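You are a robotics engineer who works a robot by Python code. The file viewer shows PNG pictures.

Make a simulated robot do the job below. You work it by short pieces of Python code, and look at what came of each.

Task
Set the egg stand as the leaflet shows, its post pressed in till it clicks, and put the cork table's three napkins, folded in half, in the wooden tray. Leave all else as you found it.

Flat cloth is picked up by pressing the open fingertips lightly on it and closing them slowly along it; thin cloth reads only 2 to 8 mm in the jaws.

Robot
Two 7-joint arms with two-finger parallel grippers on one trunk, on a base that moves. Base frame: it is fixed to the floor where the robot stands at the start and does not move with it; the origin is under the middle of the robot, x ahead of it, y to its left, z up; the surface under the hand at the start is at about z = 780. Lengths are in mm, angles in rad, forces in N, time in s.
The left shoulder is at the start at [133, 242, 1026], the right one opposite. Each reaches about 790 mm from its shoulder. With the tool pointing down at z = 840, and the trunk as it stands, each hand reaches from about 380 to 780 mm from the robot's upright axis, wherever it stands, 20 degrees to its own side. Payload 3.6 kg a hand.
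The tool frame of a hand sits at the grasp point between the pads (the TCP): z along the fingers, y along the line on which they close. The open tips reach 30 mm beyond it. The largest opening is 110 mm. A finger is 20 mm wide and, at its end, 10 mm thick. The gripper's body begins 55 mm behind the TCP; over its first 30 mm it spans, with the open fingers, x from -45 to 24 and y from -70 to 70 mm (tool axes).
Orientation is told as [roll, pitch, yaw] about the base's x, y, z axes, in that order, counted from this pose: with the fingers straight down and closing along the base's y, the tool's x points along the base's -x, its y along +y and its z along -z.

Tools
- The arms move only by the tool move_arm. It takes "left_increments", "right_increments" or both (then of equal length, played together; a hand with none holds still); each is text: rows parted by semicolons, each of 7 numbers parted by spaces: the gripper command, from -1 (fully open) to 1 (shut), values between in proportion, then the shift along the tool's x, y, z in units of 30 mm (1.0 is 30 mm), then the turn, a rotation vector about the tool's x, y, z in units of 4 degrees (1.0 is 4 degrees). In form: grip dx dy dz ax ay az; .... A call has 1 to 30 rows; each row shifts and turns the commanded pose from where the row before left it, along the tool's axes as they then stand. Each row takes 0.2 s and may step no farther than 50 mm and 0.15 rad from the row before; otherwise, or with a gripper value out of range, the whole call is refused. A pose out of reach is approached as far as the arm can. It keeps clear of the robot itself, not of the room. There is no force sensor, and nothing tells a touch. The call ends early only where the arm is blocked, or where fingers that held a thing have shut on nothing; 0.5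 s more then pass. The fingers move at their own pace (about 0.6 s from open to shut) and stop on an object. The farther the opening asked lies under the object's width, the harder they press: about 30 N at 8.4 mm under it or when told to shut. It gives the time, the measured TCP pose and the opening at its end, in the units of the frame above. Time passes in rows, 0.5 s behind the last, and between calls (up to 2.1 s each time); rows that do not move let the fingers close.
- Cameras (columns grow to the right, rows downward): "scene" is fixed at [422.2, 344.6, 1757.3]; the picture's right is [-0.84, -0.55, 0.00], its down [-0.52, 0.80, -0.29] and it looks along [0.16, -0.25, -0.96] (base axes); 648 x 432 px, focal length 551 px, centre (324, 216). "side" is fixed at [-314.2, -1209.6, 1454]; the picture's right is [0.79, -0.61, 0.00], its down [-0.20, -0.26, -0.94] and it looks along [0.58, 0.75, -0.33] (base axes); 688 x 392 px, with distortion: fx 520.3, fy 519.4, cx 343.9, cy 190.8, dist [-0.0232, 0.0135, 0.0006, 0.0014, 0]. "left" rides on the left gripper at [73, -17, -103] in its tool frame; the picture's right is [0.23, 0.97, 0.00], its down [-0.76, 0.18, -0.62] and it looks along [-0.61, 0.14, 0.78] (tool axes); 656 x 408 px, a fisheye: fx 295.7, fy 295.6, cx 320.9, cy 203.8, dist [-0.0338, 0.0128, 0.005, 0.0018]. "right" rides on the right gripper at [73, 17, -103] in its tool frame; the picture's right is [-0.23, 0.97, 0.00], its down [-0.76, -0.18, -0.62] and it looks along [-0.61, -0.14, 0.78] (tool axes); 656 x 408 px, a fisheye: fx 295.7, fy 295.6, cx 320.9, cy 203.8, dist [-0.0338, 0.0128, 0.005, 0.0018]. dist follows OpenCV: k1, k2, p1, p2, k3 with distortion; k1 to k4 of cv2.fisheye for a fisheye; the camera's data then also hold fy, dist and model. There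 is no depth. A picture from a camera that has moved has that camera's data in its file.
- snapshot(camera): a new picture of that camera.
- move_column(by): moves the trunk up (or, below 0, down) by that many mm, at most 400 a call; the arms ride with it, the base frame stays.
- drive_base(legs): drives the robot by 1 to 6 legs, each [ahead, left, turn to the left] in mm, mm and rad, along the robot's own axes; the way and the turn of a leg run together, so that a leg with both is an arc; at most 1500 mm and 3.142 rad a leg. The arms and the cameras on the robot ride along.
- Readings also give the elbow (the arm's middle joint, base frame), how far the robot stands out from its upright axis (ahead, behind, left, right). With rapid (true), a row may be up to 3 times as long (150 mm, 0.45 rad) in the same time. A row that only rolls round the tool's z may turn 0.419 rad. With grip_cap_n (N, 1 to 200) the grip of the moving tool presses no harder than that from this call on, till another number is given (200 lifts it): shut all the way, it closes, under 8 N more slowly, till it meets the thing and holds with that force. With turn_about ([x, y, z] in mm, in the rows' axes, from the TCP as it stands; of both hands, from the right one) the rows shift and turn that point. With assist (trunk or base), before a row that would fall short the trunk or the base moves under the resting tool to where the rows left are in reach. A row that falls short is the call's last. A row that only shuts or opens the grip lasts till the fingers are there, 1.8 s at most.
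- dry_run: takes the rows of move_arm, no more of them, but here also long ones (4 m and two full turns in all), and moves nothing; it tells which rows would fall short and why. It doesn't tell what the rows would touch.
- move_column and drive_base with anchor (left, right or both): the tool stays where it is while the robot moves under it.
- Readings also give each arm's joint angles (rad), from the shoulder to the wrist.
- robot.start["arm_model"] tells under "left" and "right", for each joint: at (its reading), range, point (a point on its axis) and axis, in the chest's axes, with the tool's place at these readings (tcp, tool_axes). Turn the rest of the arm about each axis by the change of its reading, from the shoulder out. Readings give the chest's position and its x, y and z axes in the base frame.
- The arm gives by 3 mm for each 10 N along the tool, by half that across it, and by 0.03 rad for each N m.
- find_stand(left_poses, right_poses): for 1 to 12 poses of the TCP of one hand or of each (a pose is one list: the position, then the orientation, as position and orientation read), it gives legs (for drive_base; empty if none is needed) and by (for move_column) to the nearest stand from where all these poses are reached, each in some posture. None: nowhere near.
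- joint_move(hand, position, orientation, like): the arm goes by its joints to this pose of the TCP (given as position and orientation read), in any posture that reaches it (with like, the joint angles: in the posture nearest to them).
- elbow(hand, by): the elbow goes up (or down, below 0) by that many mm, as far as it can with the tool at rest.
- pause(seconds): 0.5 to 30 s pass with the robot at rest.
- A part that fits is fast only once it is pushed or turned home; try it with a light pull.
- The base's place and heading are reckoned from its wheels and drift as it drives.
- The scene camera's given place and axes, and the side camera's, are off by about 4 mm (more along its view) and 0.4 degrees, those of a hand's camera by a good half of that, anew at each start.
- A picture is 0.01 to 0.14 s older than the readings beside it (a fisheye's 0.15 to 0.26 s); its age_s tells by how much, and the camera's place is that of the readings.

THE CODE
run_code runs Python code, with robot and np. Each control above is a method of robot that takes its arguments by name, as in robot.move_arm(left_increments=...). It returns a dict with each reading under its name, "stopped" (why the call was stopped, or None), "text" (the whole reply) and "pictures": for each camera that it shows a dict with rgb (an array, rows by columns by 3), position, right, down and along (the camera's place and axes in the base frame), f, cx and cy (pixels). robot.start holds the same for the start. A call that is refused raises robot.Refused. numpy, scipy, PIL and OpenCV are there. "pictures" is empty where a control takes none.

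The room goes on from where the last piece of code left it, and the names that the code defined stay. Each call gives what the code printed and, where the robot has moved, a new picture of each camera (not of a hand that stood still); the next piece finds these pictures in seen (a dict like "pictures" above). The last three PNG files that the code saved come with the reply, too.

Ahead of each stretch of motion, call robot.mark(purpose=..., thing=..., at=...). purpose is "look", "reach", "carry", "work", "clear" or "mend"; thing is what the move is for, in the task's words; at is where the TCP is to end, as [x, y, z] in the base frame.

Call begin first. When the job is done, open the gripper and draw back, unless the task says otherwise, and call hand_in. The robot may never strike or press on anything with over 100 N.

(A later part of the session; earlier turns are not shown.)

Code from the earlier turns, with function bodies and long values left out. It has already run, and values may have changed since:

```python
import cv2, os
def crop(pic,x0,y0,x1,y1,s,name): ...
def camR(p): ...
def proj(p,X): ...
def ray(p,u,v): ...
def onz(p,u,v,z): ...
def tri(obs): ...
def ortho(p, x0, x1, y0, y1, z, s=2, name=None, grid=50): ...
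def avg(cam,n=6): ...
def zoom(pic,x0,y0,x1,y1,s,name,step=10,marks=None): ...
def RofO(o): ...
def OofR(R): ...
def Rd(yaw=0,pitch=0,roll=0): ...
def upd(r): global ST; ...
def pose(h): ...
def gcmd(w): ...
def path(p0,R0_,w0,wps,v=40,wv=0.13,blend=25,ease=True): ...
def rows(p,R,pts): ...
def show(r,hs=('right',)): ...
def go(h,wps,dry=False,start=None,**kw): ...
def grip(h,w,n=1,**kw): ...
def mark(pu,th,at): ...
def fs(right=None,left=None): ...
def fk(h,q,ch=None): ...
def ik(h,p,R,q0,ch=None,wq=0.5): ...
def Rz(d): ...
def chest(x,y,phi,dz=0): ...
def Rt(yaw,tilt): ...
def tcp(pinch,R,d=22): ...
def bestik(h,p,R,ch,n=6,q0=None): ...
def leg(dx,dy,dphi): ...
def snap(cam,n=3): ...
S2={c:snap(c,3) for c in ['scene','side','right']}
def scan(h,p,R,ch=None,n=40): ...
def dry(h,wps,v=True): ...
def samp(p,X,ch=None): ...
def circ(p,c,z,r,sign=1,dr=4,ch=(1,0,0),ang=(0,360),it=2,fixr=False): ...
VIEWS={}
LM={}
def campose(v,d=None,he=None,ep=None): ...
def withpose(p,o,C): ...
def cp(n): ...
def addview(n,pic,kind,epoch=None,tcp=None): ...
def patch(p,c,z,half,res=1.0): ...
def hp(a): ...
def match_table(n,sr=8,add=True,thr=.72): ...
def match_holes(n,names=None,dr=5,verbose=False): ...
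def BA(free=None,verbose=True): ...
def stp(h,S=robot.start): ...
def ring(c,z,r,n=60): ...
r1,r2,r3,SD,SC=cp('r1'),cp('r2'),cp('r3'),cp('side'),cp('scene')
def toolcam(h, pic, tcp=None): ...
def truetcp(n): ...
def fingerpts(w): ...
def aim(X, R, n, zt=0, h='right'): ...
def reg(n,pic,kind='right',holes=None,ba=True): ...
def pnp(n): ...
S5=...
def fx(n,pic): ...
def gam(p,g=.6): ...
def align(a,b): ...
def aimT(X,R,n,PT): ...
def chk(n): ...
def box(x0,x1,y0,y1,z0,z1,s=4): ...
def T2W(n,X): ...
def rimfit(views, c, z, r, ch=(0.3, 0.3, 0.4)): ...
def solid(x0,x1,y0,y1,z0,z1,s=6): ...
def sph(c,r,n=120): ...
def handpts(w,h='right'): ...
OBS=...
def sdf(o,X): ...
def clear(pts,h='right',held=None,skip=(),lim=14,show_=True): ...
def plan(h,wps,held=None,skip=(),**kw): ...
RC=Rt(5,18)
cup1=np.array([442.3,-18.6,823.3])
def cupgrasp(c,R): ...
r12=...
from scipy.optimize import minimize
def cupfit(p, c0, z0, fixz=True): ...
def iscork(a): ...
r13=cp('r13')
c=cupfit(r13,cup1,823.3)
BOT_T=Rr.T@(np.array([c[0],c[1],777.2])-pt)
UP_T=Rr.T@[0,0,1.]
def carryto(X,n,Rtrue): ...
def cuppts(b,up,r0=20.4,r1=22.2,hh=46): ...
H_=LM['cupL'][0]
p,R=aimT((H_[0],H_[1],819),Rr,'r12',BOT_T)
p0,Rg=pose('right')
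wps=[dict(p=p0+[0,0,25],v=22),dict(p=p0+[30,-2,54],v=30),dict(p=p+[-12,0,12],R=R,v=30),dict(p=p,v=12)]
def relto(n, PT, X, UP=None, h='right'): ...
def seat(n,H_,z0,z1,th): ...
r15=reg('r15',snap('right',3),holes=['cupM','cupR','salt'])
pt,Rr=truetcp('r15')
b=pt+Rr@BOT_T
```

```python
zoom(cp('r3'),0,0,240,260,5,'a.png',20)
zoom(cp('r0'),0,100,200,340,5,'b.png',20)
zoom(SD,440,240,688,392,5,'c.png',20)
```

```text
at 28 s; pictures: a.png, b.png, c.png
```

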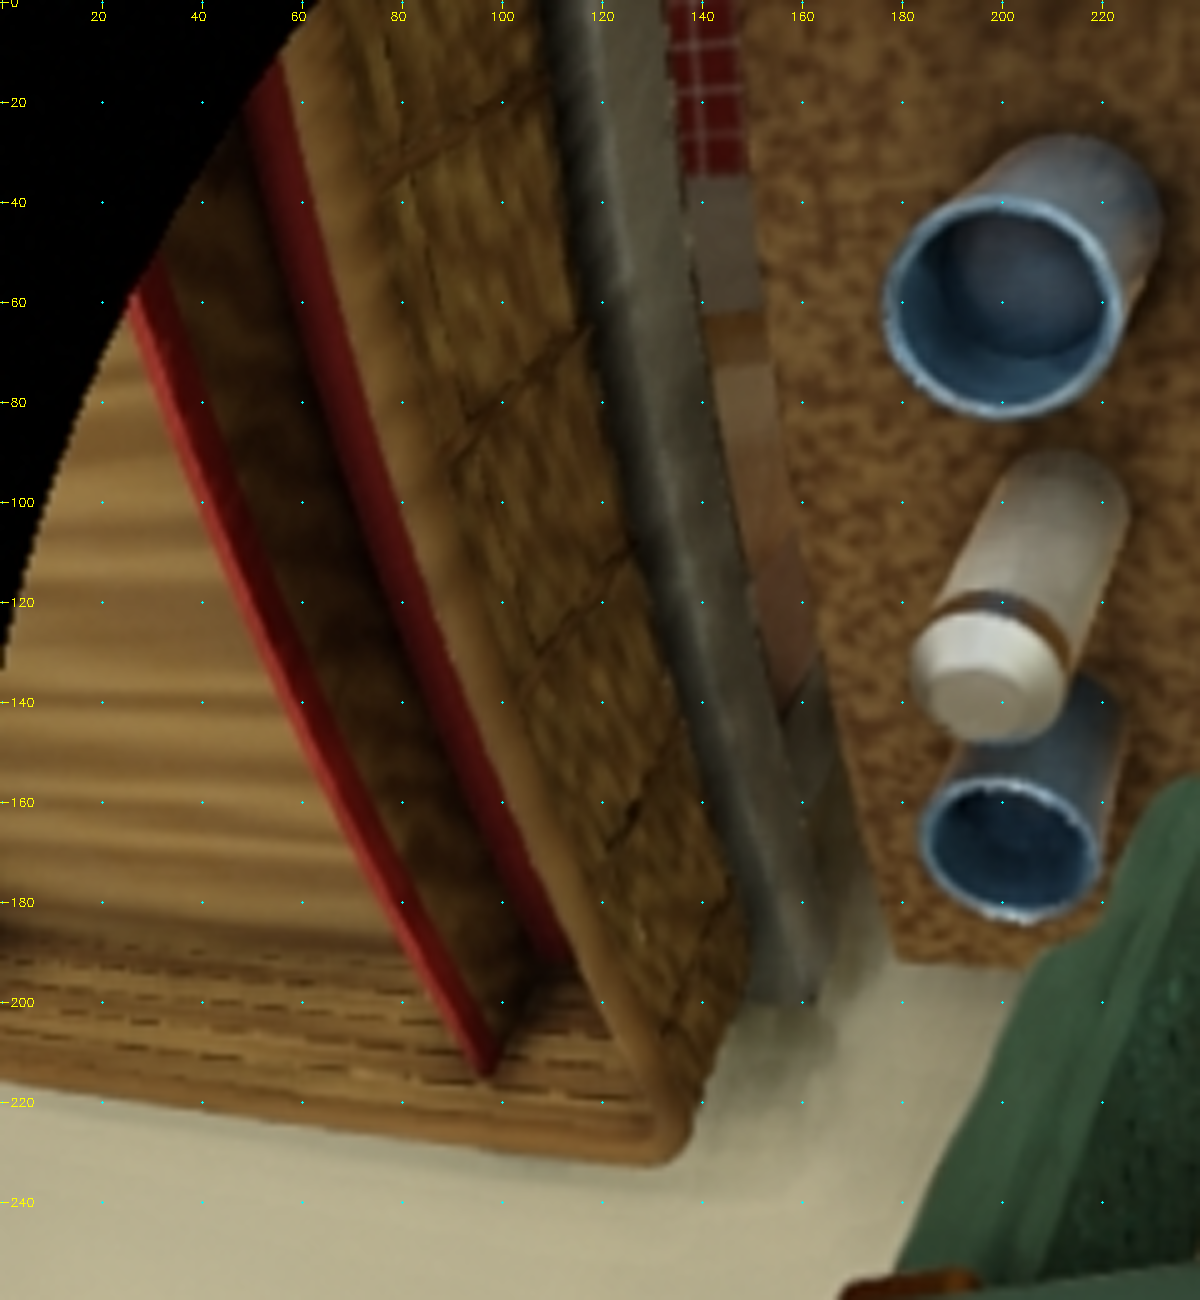

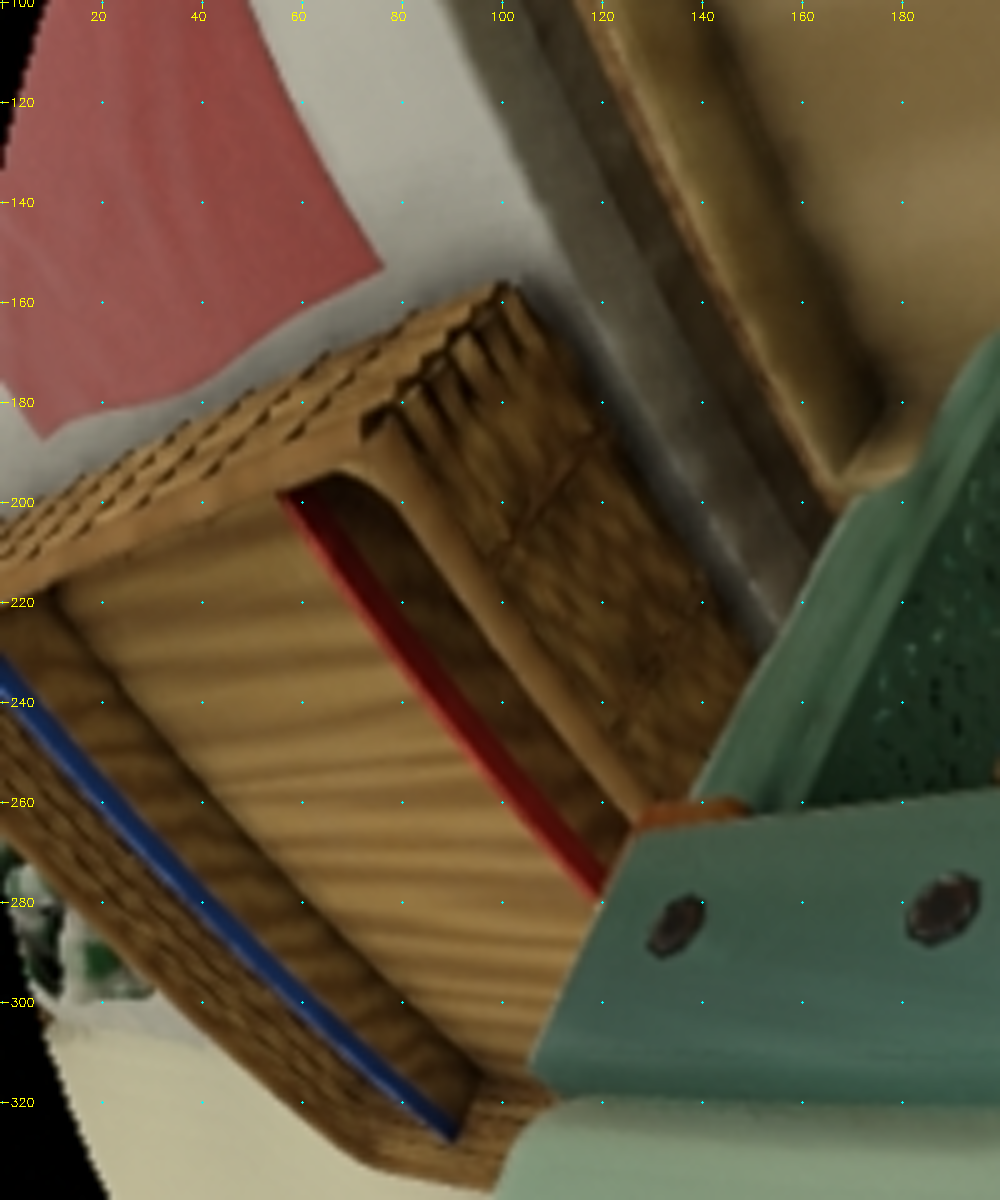

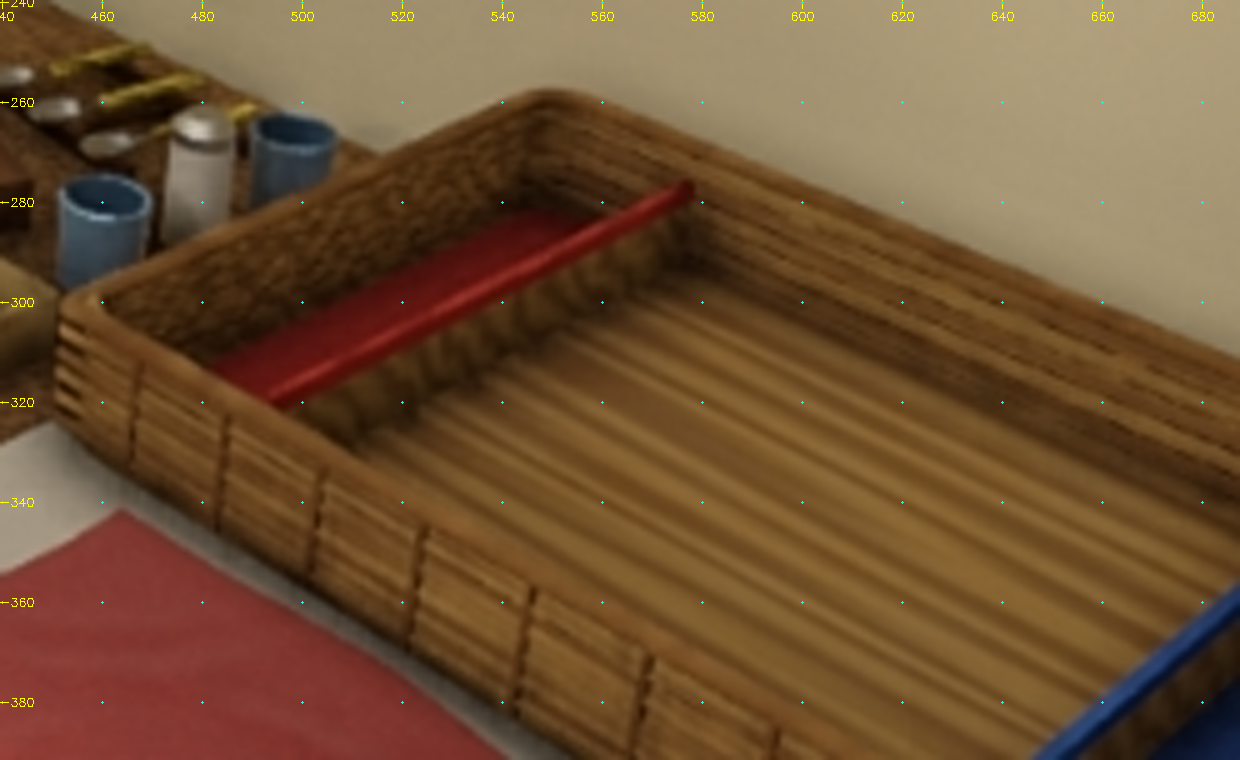

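```python
print(tri([(cp('r3'),133,229),(SD,549,258.5)]),tri([(cp('r0'),72,189),(SD,455,300.5)]),tri([(cp('r0'),76,153),(SD,464,341.5)]),onz(cp('r3'),179,192,777.2))
OBS['basket']=('b',455,860,-1100,-585,770,860)
OBS['cupinL']=('c',561.4,-24.6,22.3,793,839.3)
mark('clear','egg cup',pose('right')[0]+[0,0,45])
grip('right',62)
cup2=np.array([612.8,-482.2,823.2]); RC2=Rt(0,18)
pg=np.array([cup2[0],cup2[1],816.5])-RC2[:,2]*18
p0,Rg=pose('right')
wps=[dict(p=p0+[-10,0,42],v=25),dict(p=(510,-130,905)),dict(p=(560,-400,905),R=RC2),dict(p=pg+[-3,8,55],w=64),dict(p=pg+[0,0,38],v=20)]
if plan('right',wps):
    mark('reach','egg cup',pg+[0,0,38]); r=go('right',wps,v=45)
    r16=reg('r16',snap('right',3),holes=['cupR','pepper'])
    c=cupfit(r16,cup2,823.3); print(c)
    zoom(r16,200,40,440,240,6,'a.png',10,marks=proj(r16,np.r_[ring(c,823.3,c[2]),ring(c,777.2,20.4)]))
```

```text
(array([ 810.7 , -596.35,  866.44]), [2.2, 2.2]) (array([ 467.54, -586.84,  866.18]), [0.4, 0.4]) (array([ 447.65, -634.68,  797.61]), [0.1, 0.1]) [ 838.68 -558.21  777.2 ]
t 28.2 right [554.0, -22.7, 848.6] [  0.4 -18.4   5. ] w 62.1 q [1.906, 0.805, -1.573, 2.096, 1.927, -2.0, 2.438] elb [552.0, -313.1, 1029.1]
clear: {('finger', 'stand'): (13.4, 0.0), ('finger', 'cupinL'): (5.7, 0.0)}
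16 right hand would fall short: row 8 (row 8: joint 4 at its end (1 is at the shoulder); short by 40.0 mm and 0.017 rad; another posture of the arm reaches the last pose; with assist the robot looks for a place from which the rows are in reach)
at 28 s; pictures: scene, right, side
```

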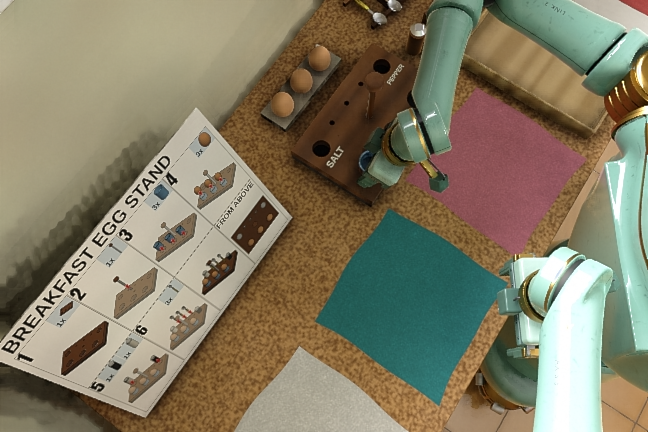

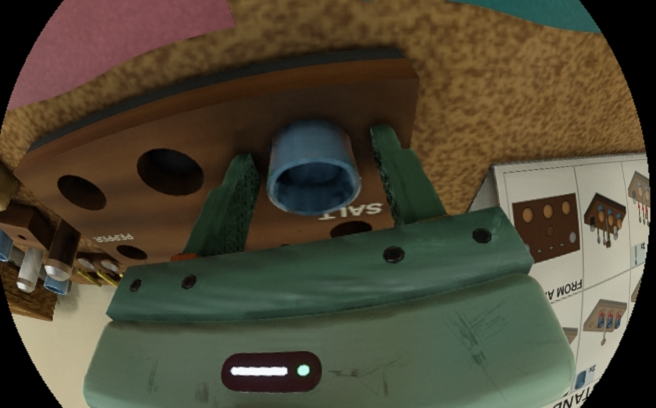

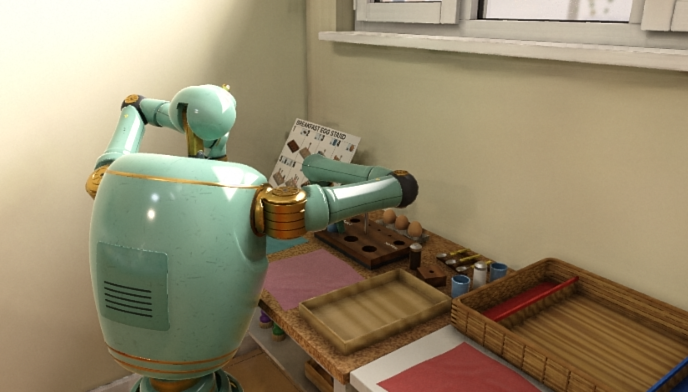

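```python
OBS['basket']=('b',455,830,-1100,-580,770,872)
p0,Rg=pose('right')
wps=[dict(p=p0+[-6,0,42],v=25),dict(p=(545,-110,900)),dict(p=(560,-190,905),R=Rt(3,14)),dict(p=(595,-290,908),R=Rt(0,12)),dict(p=pg+[-3,20,62],R=RC2,w=64),dict(p=pg+[0,0,38],v=20)]
if plan('right',wps,v=45):
    mark('reach','egg cup',pg+[0,0,38]); r=go('right',wps,v=45)
    r16=reg('r16',snap('right',3),holes=['cupR','pepper'])
    c=cupfit(r16,cup2,823.3); print(c)
    zoom(r16,200,40,440,240,6,'a.png',10,marks=proj(r16,np.r_[ring(c,823.3,c[2]),ring(c,777.2,20.4)]))
```

```text
clear: {('finger', 'stand'): (13.2, 0.0), ('finger', 'cupinL'): (5.8, 0.0)}
15 every row is in reach
t 31.6 right [607.4, -482.7, 868.5] [  0.  -17.7  -0.1] w 62.3 q [2.206, 2.126, -1.641, 2.004, 1.962, -1.866, 1.037] elb [285.0, -579.9, 982.0]
r16 (31, 2) ['pepper'] [2.11 2.19 2.22 9.   0.71 2.65] med px 0.13
[ 613.25 -482.19   19.07]
at 32 s; pictures: scene, right, side, a.png
```

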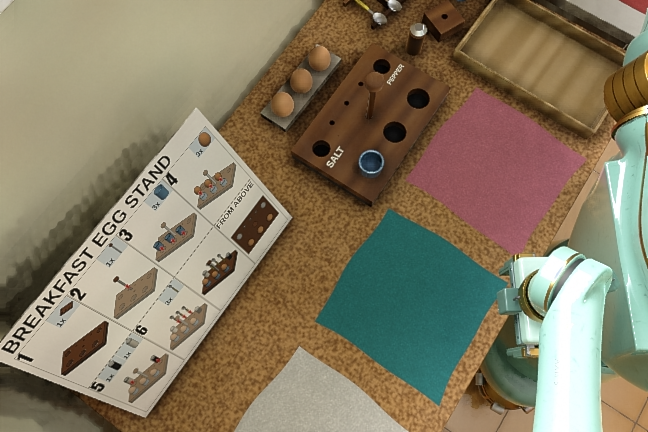

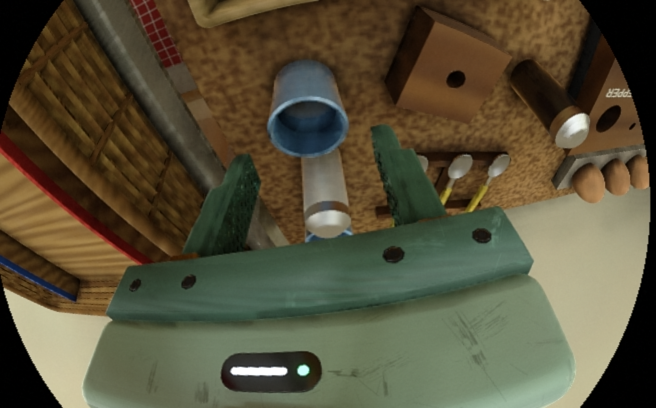

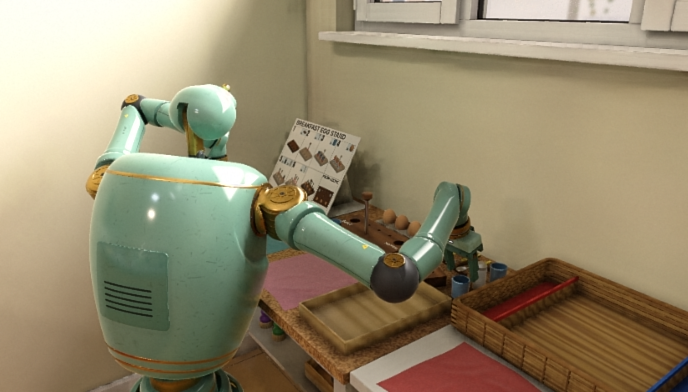

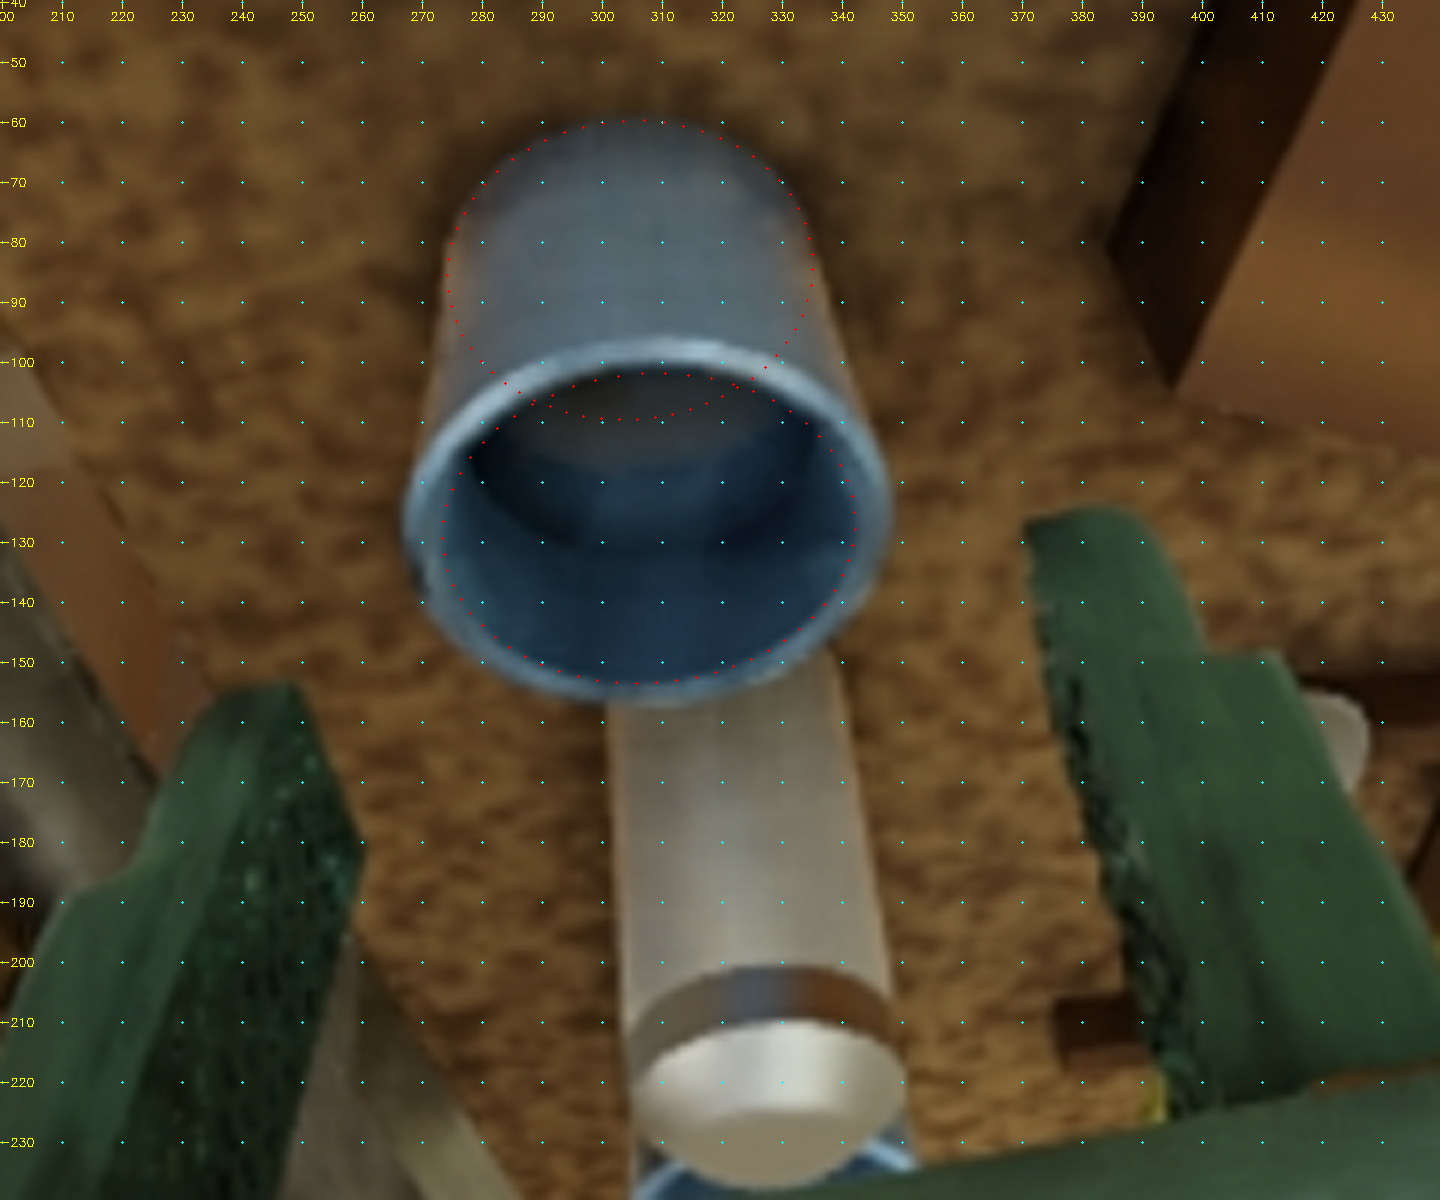

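```python
def cuptake(n,c,R,name):
    global BOT_T,UP_T
    p,Rc=aim((c[0],c[1],816.5),R,n,18); mark('reach','egg cup',p)
    go('right',[dict(p=p,R=Rc,w=60)],v=20); grip('right',0)
    q=reg(name,snap('right',3),holes=['pepper']); c2=cupfit(q,c,823.3); print(c2)
    pt,Rr=truetcp(name); BOT_T=Rr.T@(np.array([c2[0],c2[1],777.2])-pt); UP_T=Rr.T@[0,0,1.]; print(BOT_T); return Rr
Rr=cuptake('r16',c,RC2,'r17'); OBS.pop('cup2')
H_=LM['cupM'][0]
p,R=aimT((H_[0],H_[1],819),Rr,'r14',BOT_T); p0,Rg=pose('right'); print(p)
wps=[dict(p=p0+[0,0,30],v=22),dict(p=p0+[-10,30,66],v=30),dict(p=(562,-310,900)),dict(p=p+[-2,-25,15],R=R),dict(p=p,v=12)]
if plan('right',wps,held=(43.5,cuppts(BOT_T,UP_T))):
    mark('carry','egg cup',p); r=go('right',wps)
    S=snap('right',3); r18=reg('r18',S,holes=['cupR','pepper','salt'])
    pt,Rr=truetcp('r18'); b=pt+Rr@BOT_T; print(b,H_,Rr@UP_T*100)
    zoom(gam(r18),230,60,400,230,8,'a.png',10,marks=proj(r18,np.r_[ring(b,b[2],20.4),ring(b,b[2]+46.1,19.05),ring(H_,813.4,22)]))
```

```text
t 32.7 right [605.7, -482.7, 832.0] [ -0.5 -17.9   0.1] w 59.3 q [2.25, 2.157, -1.778, 2.016, 1.833, -1.756, 0.988] elb [277.9, -579.0, 969.9]
t 34.4 right [605.7, -483.1, 831.9] [ -0.4 -18.    0. ] w 43.7 q [2.248, 2.159, -1.778, 2.016, 1.831, -1.749, 0.983] elb [277.0, -579.0, 969.8]
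r17 (18, 2) [] [ 1.71  1.18 -0.32  5.65  1.3  -0.8 ] med px 0.25
[ 613.23 -483.45   19.15]
[11.18 -1.45 53.54]
[ 554.84 -107.46  874.46]
clear: {('held', 'table'): (9.3, 0.0), ('held', 'stand'): (6.6, 14.0)}
15 every row is in reach
t 38.1 right [554.9, -107.3, 873.7] [ -0.1 -18.2  -0.2] w 43.7 q [1.937, 1.072, -1.513, 2.281, 2.053, -2.098, 2.484] elb [530.1, -394.0, 1036.1]
r18 (42, 4) ['cupR', 'pepper', 'salt'] [-0.37 -0.63 -1.54 -1.89  2.87  0.95] med px 0.07
[ 560.49 -109.61  817.8 ] [ 559.61 -109.75  813.41] [ -0.24   0.28 100.  ]
at 38 s; pictures: scene, right, side, a.png
```

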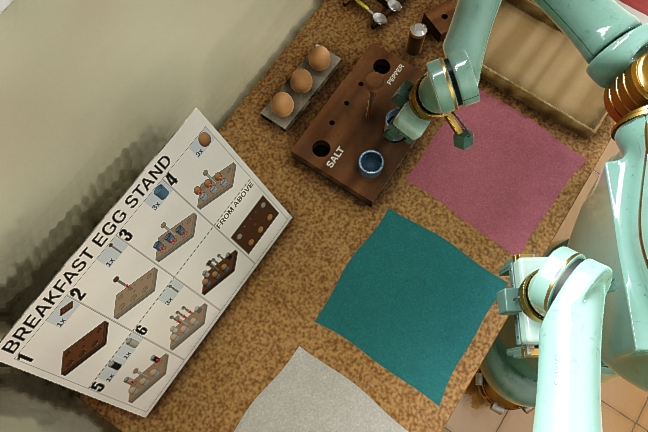

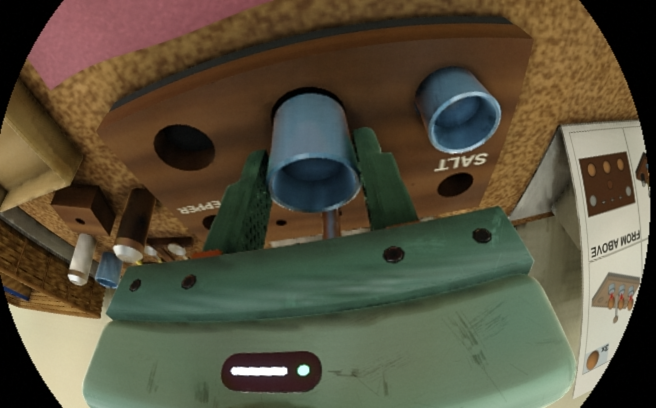

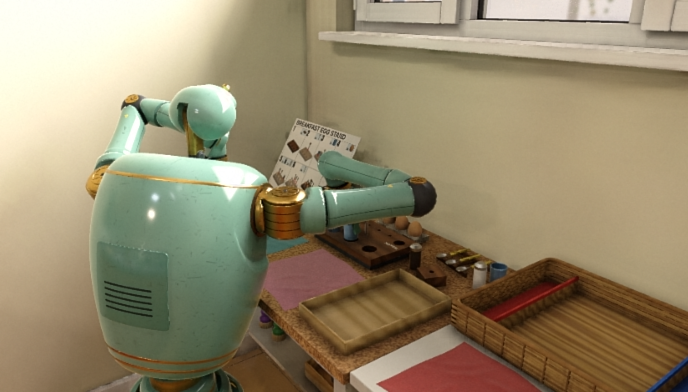

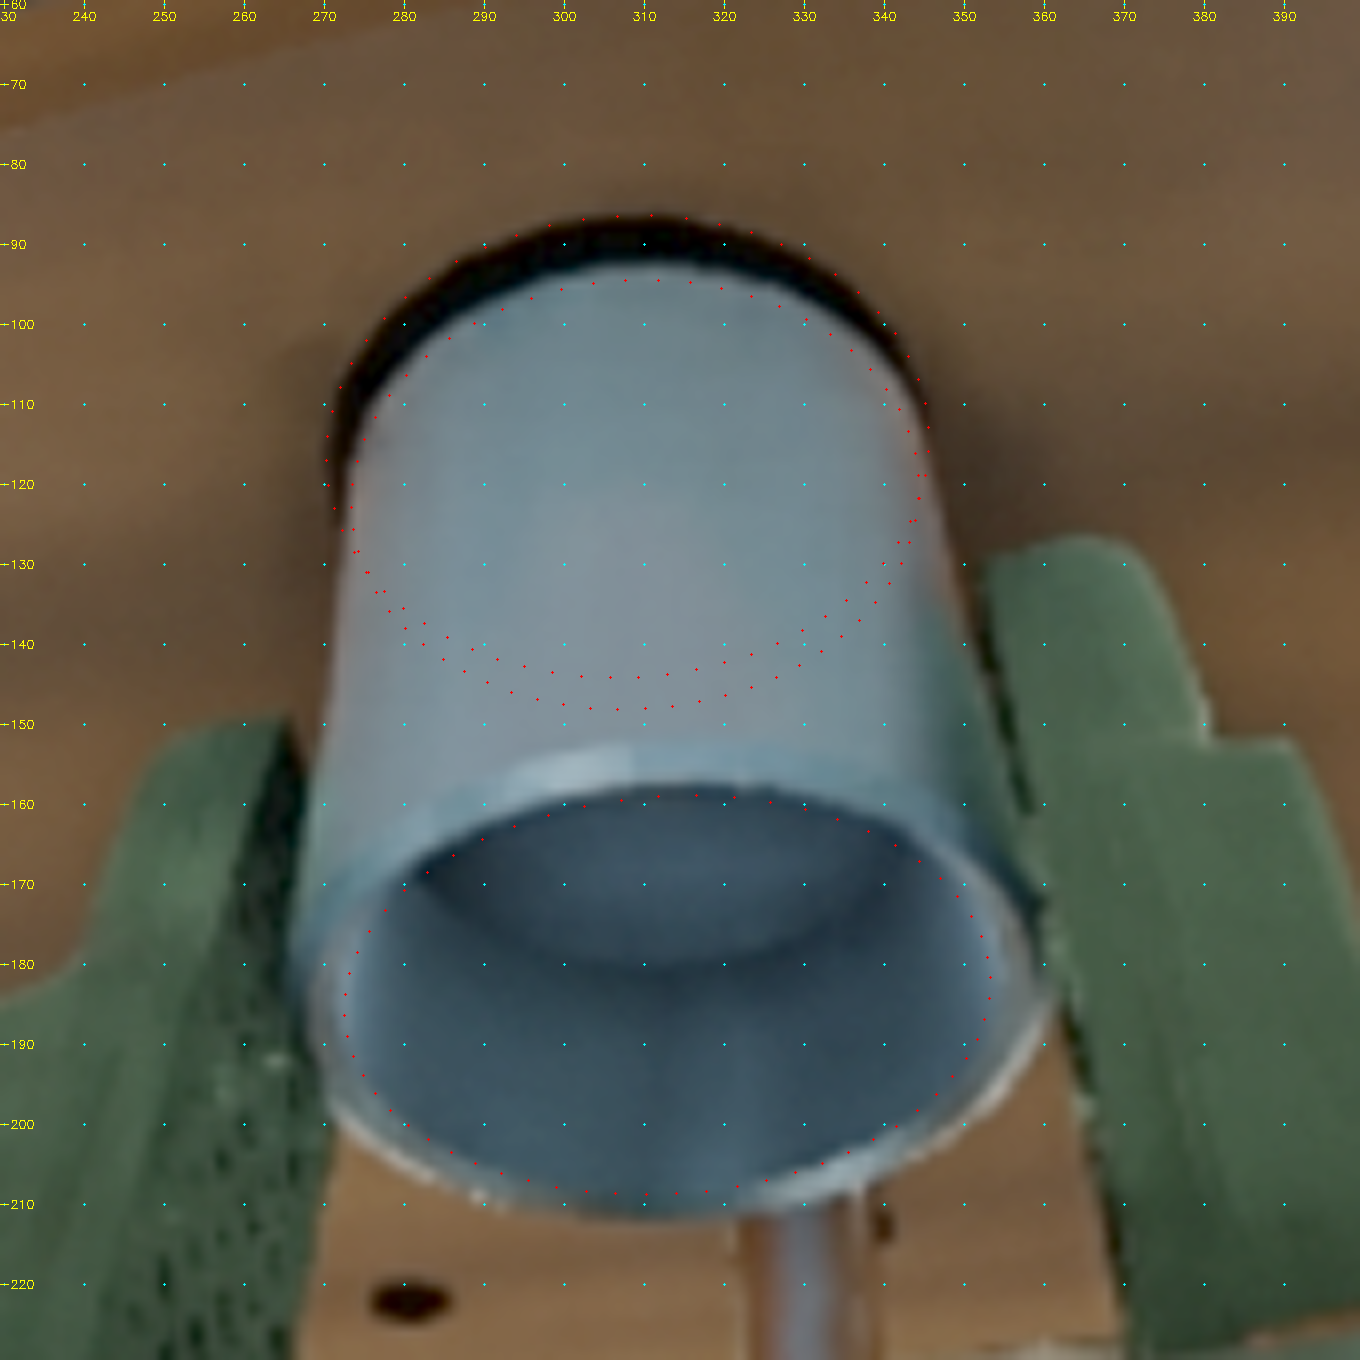

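```python
r=seat('r18',H_+[.7,0,0],816.5,792,'egg cup')
r19=reg('r19',snap('right',2),holes=['cupR','pepper','salt']); pt,Rr=truetcp('r19'); b=pt+Rr@BOT_T; print('foot',b)
cup3=np.array([746.2,-495.6,823.3]); RC3=Rt(-3,16)
if b[2]<794.5:
    mark('clear','egg cup',pose('right')[0]+[0,0,45]); grip('right',62)
    OBS['cupinM']=('c',559.6,-109.7,22.3,793,839.3); OBS['wall']=('b',842,1000,-2000,2000,0,2000)
    pg=np.array([cup3[0],cup3[1],816.5])-RC3[:,2]*18; p0,Rg=pose('right')
    wps=[dict(p=p0+[-4,0,42],v=25),dict(p=(560,-190,905),R=Rt(0,16)),dict(p=(620,-300,912),R=Rt(0,14)),dict(p=pg+[-12,20,66],R=RC3,w=64),dict(p=pg+[0,0,38],v=20)]
    if plan('right',wps,v=45):
        mark('reach','egg cup',pg+[0,0,38]); r=go('right',wps,v=45)
        r20=reg('r20',snap('right',3),holes=[])
        c=cupfit(r20,cup3,823.3); print(c)
        zoom(r20,200,40,440,240,6,'a.png',10,marks=proj(r20,np.r_[ring(c,823.3,c[2]),ring(c,777.2,20.4)]))
```

```text
target [ 554.85 -107.6   847.92]
t 39.6 right [555.0, -108.8, 849.1] [  0.3 -18.   -0.3] w 43.7 q [1.861, 1.082, -1.518, 2.288, 1.948, -2.04, 2.456] elb [528.9, -397.0, 1022.1]
r19 (22, 2) ['cupR', 'salt'] [-0.58 -0.6   0.17 -1.85  5.23  1.27] med px 0.14
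foot [ 560.03 -110.71  794.86]
at 40 s; pictures: scene, right, side
```

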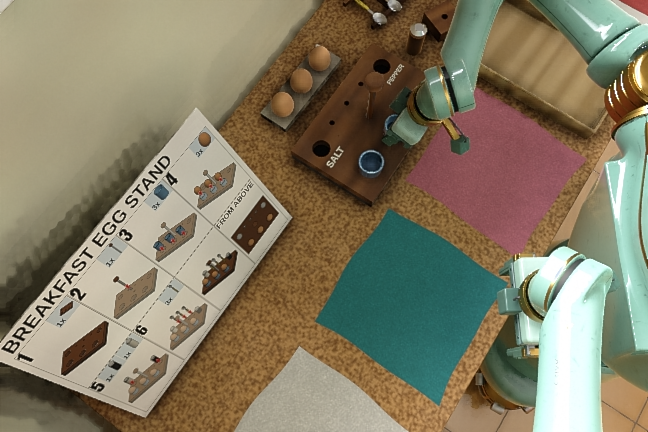

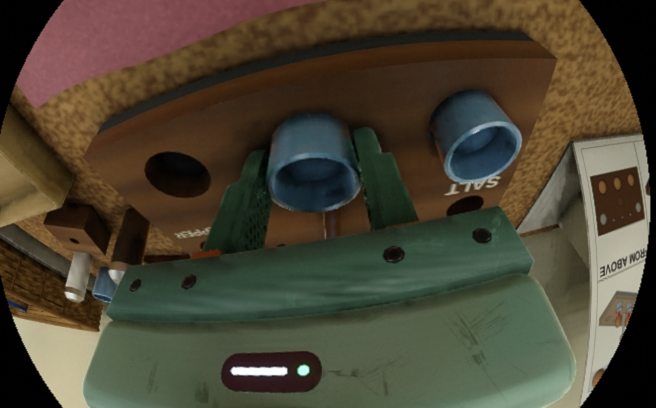

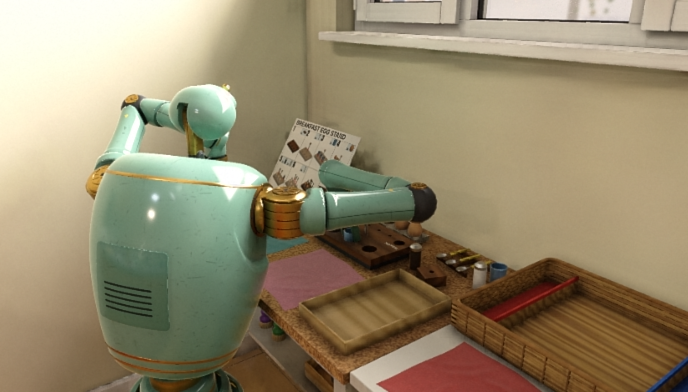

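```python
mark('clear','egg cup',pose('right')[0]+[0,0,45]); grip('right',62)
OBS['cupinM']=('c',559.6,-109.7,22.3,793,839.3); OBS['wall']=('b',842,1000,-2000,2000,0,2000)
pg=np.array([cup3[0],cup3[1],816.5])-RC3[:,2]*18; p0,Rg=pose('right')
wps=[dict(p=p0+[-4,0,42],v=25),dict(p=(560,-190,905),R=Rt(0,16)),dict(p=(620,-300,912),R=Rt(0,14)),dict(p=pg+[-12,20,66],R=RC3,w=64),dict(p=pg+[0,0,38],v=20)]
if plan('right',wps,v=45):
    mark('reach','egg cup',pg+[0,0,38]); r=go('right',wps,v=45)
    r20=reg('r20',snap('right',3),holes=[])
    c=cupfit(r20,cup3,823.3); print(c)
    zoom(r20,200,40,440,240,6,'a.png',10,marks=proj(r20,np.r_[ring(c,823.3,c[2]),ring(c,777.2,20.4)]))
```

```text
t 40.3 right [555.0, -107.8, 848.6] [  0.3 -18.   -0.3] w 61.6 q [1.861, 1.08, -1.52, 2.286, 1.948, -2.04, 2.459] elb [529.0, -396.2, 1021.9]
clear: {('finger', 'stand'): (14.0, 0.0), ('finger', 'cupinM'): (6.7, 0.0)}
14 every row is in reach
t 44.1 right [741.2, -495.0, 871.6] [ -0.1 -16.   -2.7] w 64.6 q [1.941, 1.7, -1.515, 1.388, 1.969, -1.684, 0.829] elb [404.0, -540.0, 1027.1]
r20 (23, 6) [] [ 2.63  0.67 -0.31  8.38 -0.56  0.29] med px 0.12
[ 746.11 -496.05   19.39]
at 44 s; pictures: scene, right, side, a.png
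```

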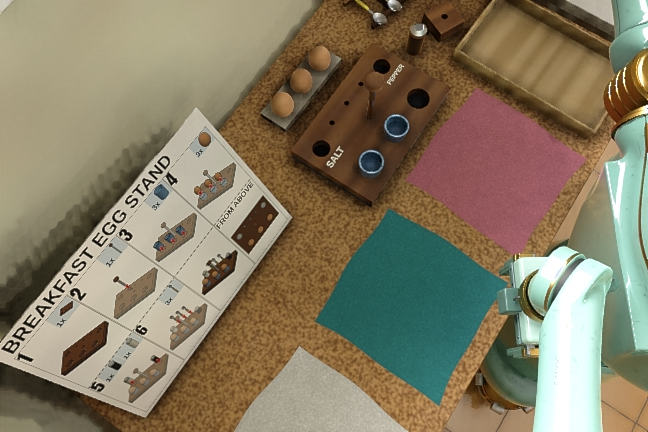

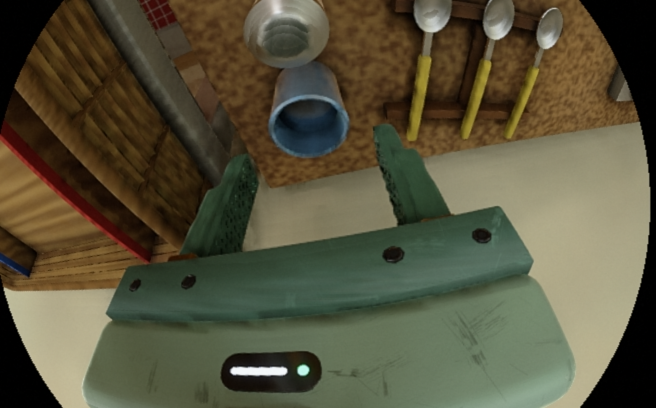

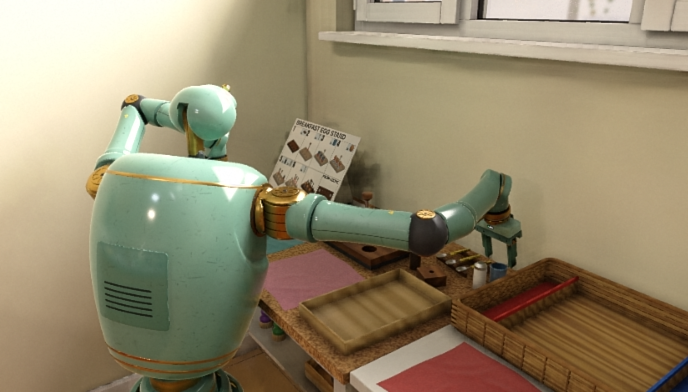

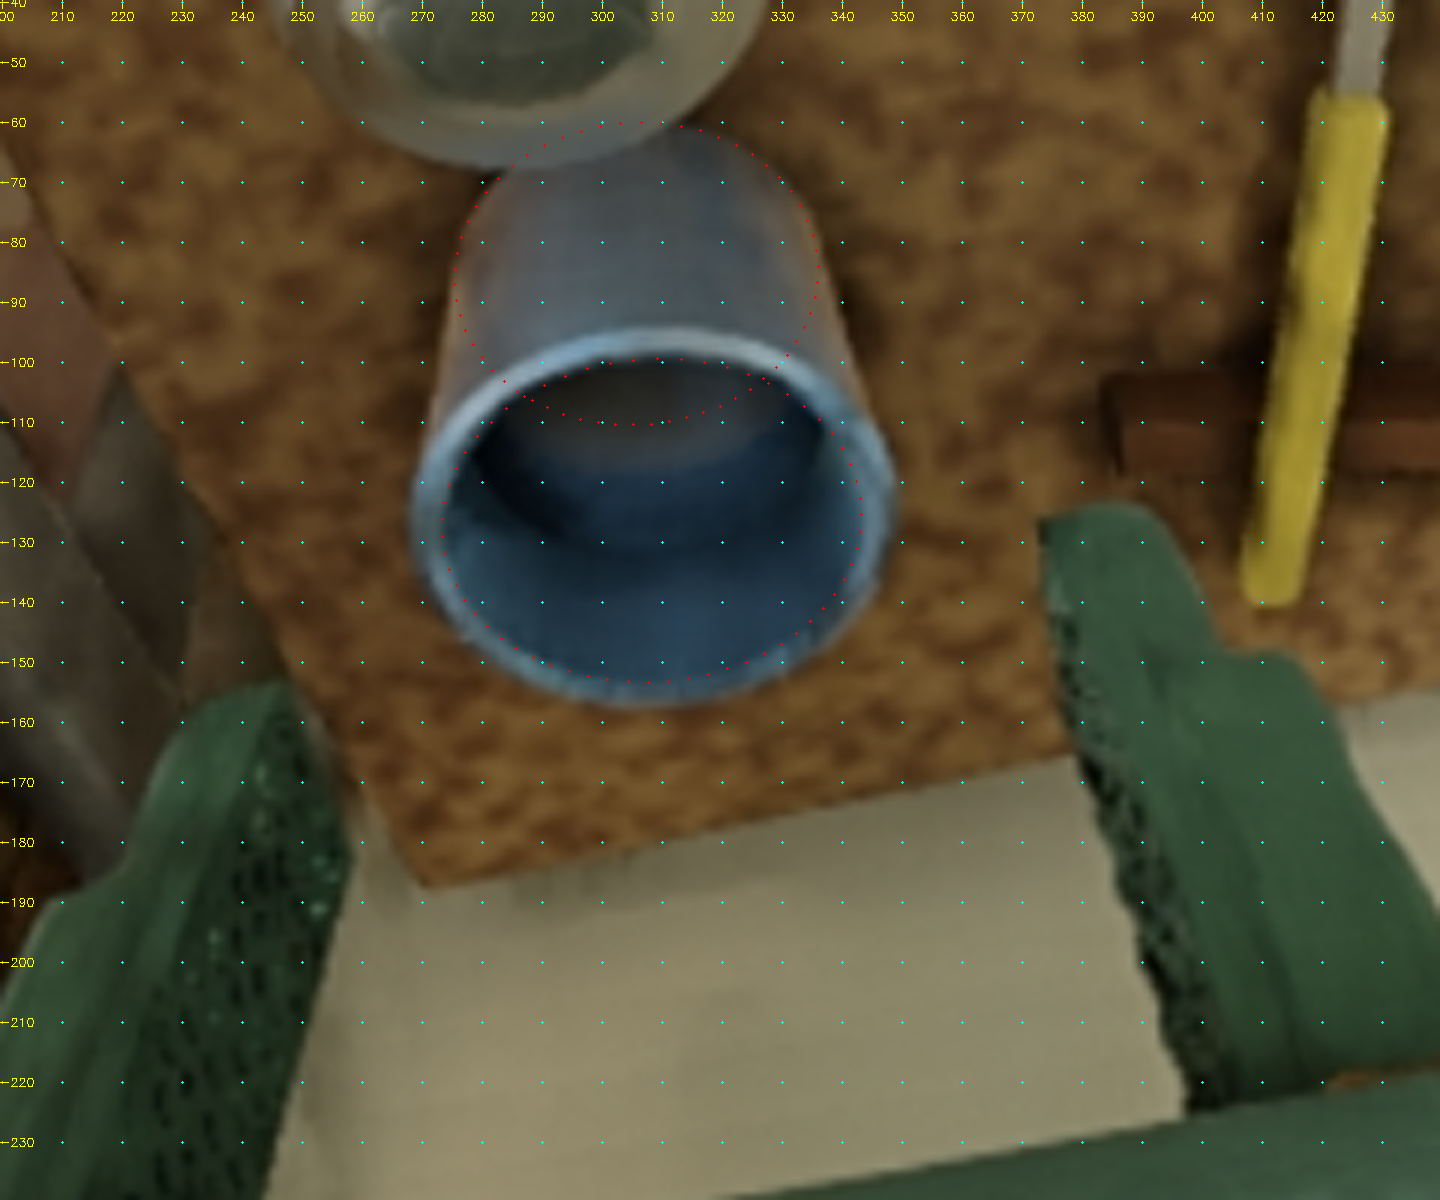

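```python
Rr=cuptake('r20',c,RC3,'r21'); OBS.pop('cup3')
H_=LM['cupR'][0]
p,R=aimT((H_[0],H_[1],819),Rz(3)@Rr,'r18',BOT_T); p0,Rg=pose('right'); print(p)
wps=[dict(p=p0+[0,0,35],v=22),dict(p=p0+[-12,35,92],v=35),dict(p=(600,-300,928)),dict(p=p+[3,-8,22],R=R),dict(p=p,v=12)]
if plan('right',wps,held=(43.5,cuppts(BOT_T,UP_T))):
    mark('carry','egg cup',p); r=go('right',wps)
    S=snap('right',3); r22=reg('r22',S,holes=['pepper','salt'])
    pt,Rr=truetcp('r22'); b=pt+Rr@BOT_T; print(b,H_,Rr@UP_T*100)
    zoom(gam(r22),230,60,400,230,8,'a.png',10,marks=proj(r22,np.r_[ring(b,b[2],20.4),ring(b,b[2]+46.1,19.05),ring(H_,813.4,22)]))
```

```text
t 45.3 right [739.0, -495.5, 834.4] [ -0.7 -16.2  -3. ] w 61.6 q [1.876, 1.712, -1.583, 1.41, 1.915, -1.518, 0.796] elb [400.8, -542.0, 1025.9]
t 46.3 right [739.1, -495.4, 834.2] [ -0.7 -16.   -3. ] w 43.2 q [1.874, 1.71, -1.581, 1.408, 1.916, -1.522, 0.796] elb [402.0, -541.9, 1026.1]
r21 (11, 1) [] [ 1.97  1.14 -1.29  8.56  0.45 -1.09] med px 0.32
[ 746.35 -496.47   19.22]
[10.1  -1.74 55.06]
[ 552.95 -192.41  876.25]
clear: {('held', 'table'): (10.1, 0.0), ('held', 'stand'): (7.1, 14.0)}
15 every row is in reach
t 50.3 right [553.3, -192.1, 877.1] [  0.2 -16.1  -0.3] w 43.2 q [1.909, 1.396, -1.447, 2.402, 2.079, -2.046, 2.255] elb [476.9, -480.0, 1031.0]
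r22 (27, 11) ['pepper', 'salt'] [ 0.13  0.11 -1.49 -0.51  4.39  0.38] med px 0.17
[ 558.74 -193.62  819.88] [ 557.97 -194.97  813.41] [  0.15  -0.54 100.  ]
at 50 s; pictures: scene, right, side, a.png
```

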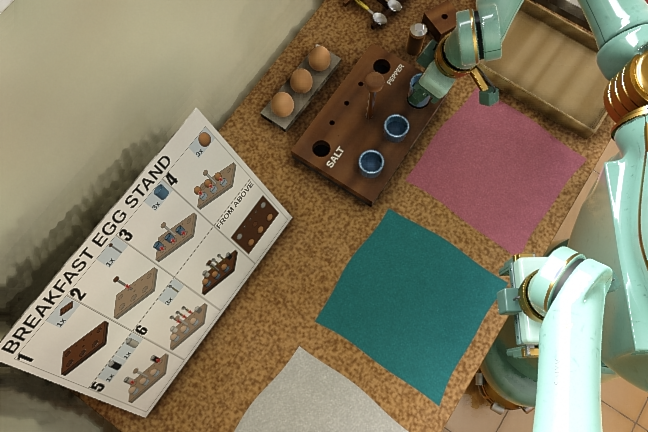

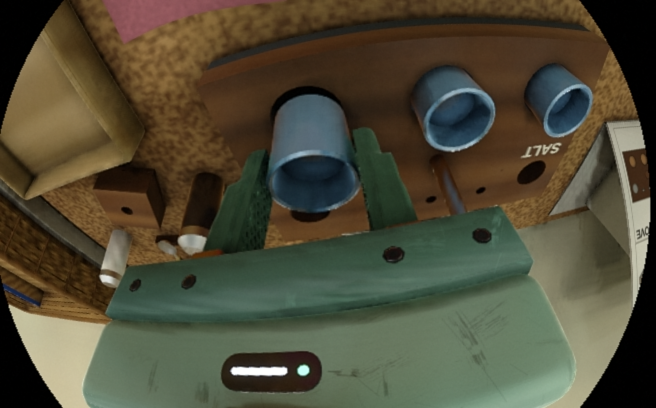

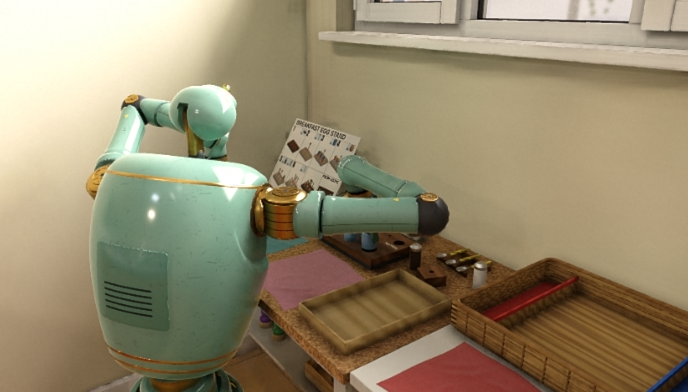

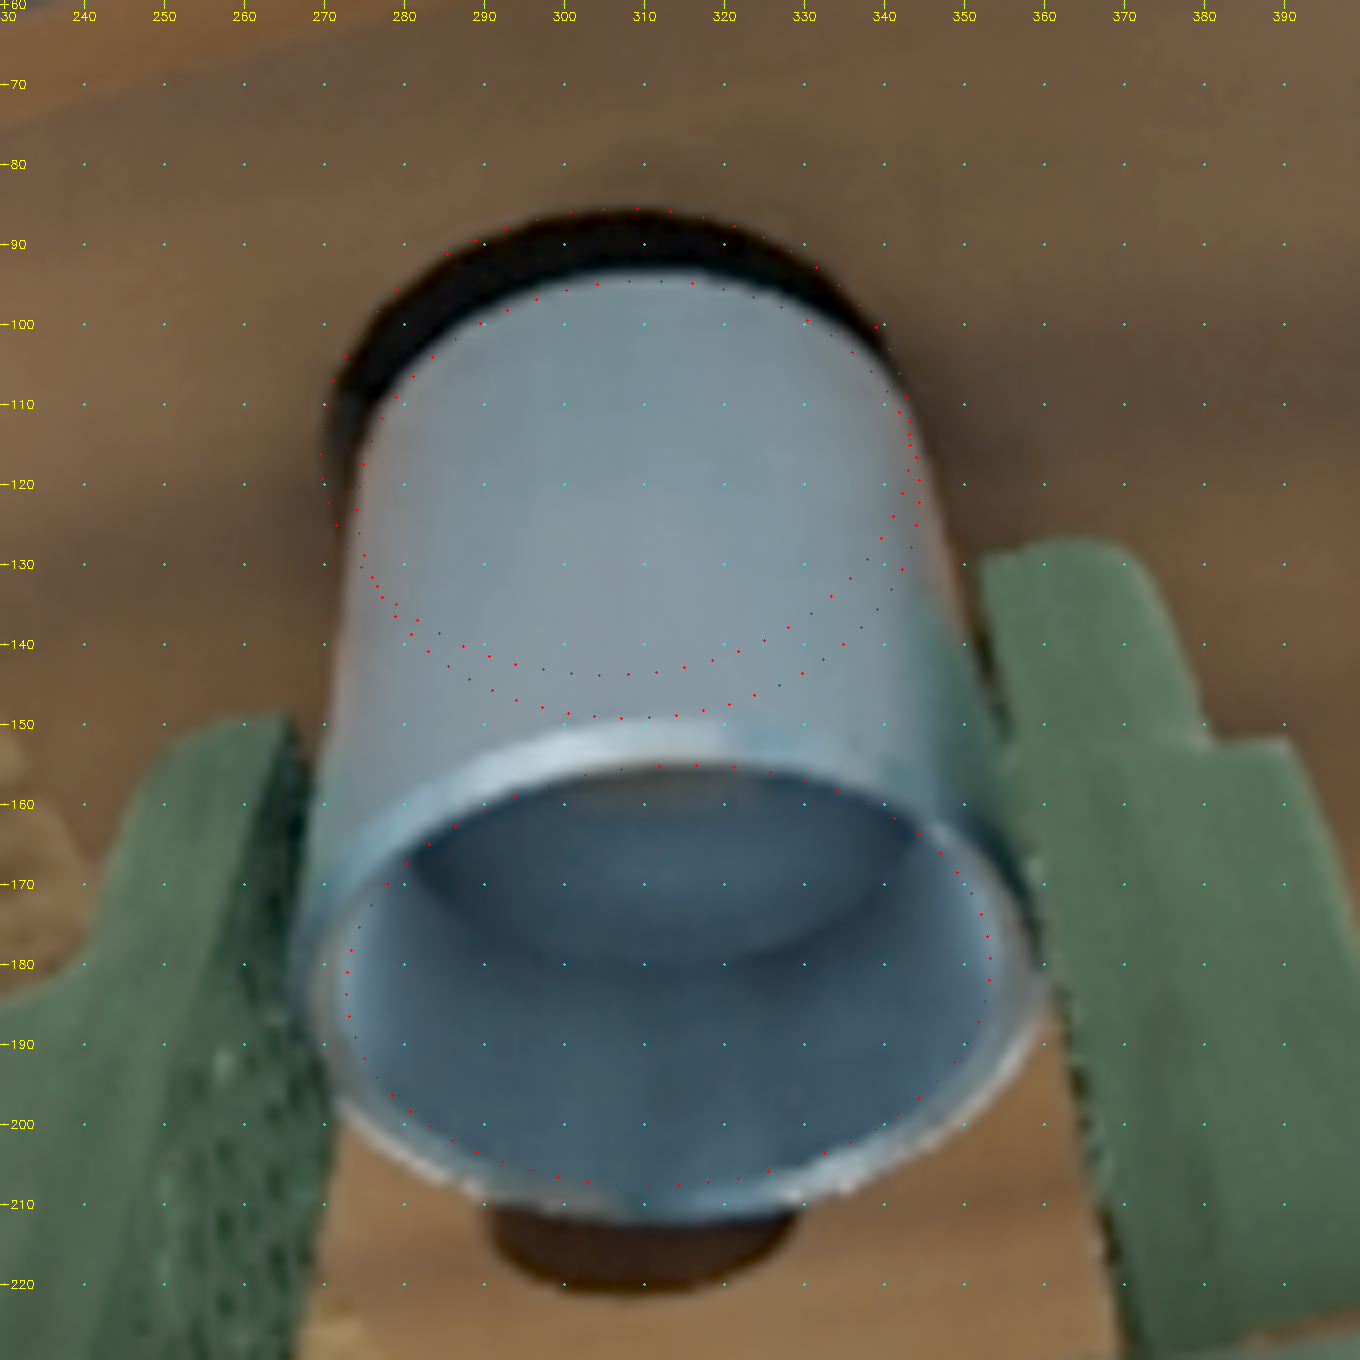

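```python
r=seat('r22',H_+[.4,0,0],817,792,'egg cup')
r23=reg('r23',snap('right',2),holes=['salt']); pt,Rr=truetcp('r23'); b=pt+Rr@BOT_T; print('foot',b)
def eggpts(c,r=21,ht=31,hb=24,n=24):
    L=[]
    for t in np.radians(np.arange(-80,81,10)): L.append(ring(c,c[2]+(ht if t>0 else hb)*np.sin(t),r*np.cos(t),n))
    return np.concatenate(L)
def sil(p,X):
    uv=proj(p,X).astype(np.float32); h=cv2.convexHull(uv)[:,0]; return h
EG={'R':np.array([766.3,-167.4,808.]),'M':np.array([767.5,-107.4,808.]),'L':np.array([768.7,-47.4,808.])}
def eggshow(p,box_,s,name,par=(21,31,24)): zoom(p,*box_,s,name,10,marks=np.concatenate([sil(p,eggpts(c,*par)) for c in EG.values()]))
eggshow(fx('side',S5['side']),(372,200,432,250),20,'a.png')
eggshow(fx('scene',S2['scene']),(255,35,345,135),12,'b.png')
eggshow(cp('r3'),(425,150,535,225),12,'c.png')
```

```text
target [ 552.85 -193.15  849.2 ]
t 52.1 right [553.1, -193.8, 850.3] [  0.1 -16.3  -0.2] w 43.2 q [1.831, 1.407, -1.473, 2.412, 1.944, -1.958, 2.22] elb [474.9, -482.0, 1024.0]
r23 (19, 0) ['salt'] [-0.38 -0.19 -1.17  0.83  9.    0.95] med px 0.09
foot [ 557.95 -195.58  793.39]
at 52 s; pictures: scene, right, side, a.png, b.png, c.png
```

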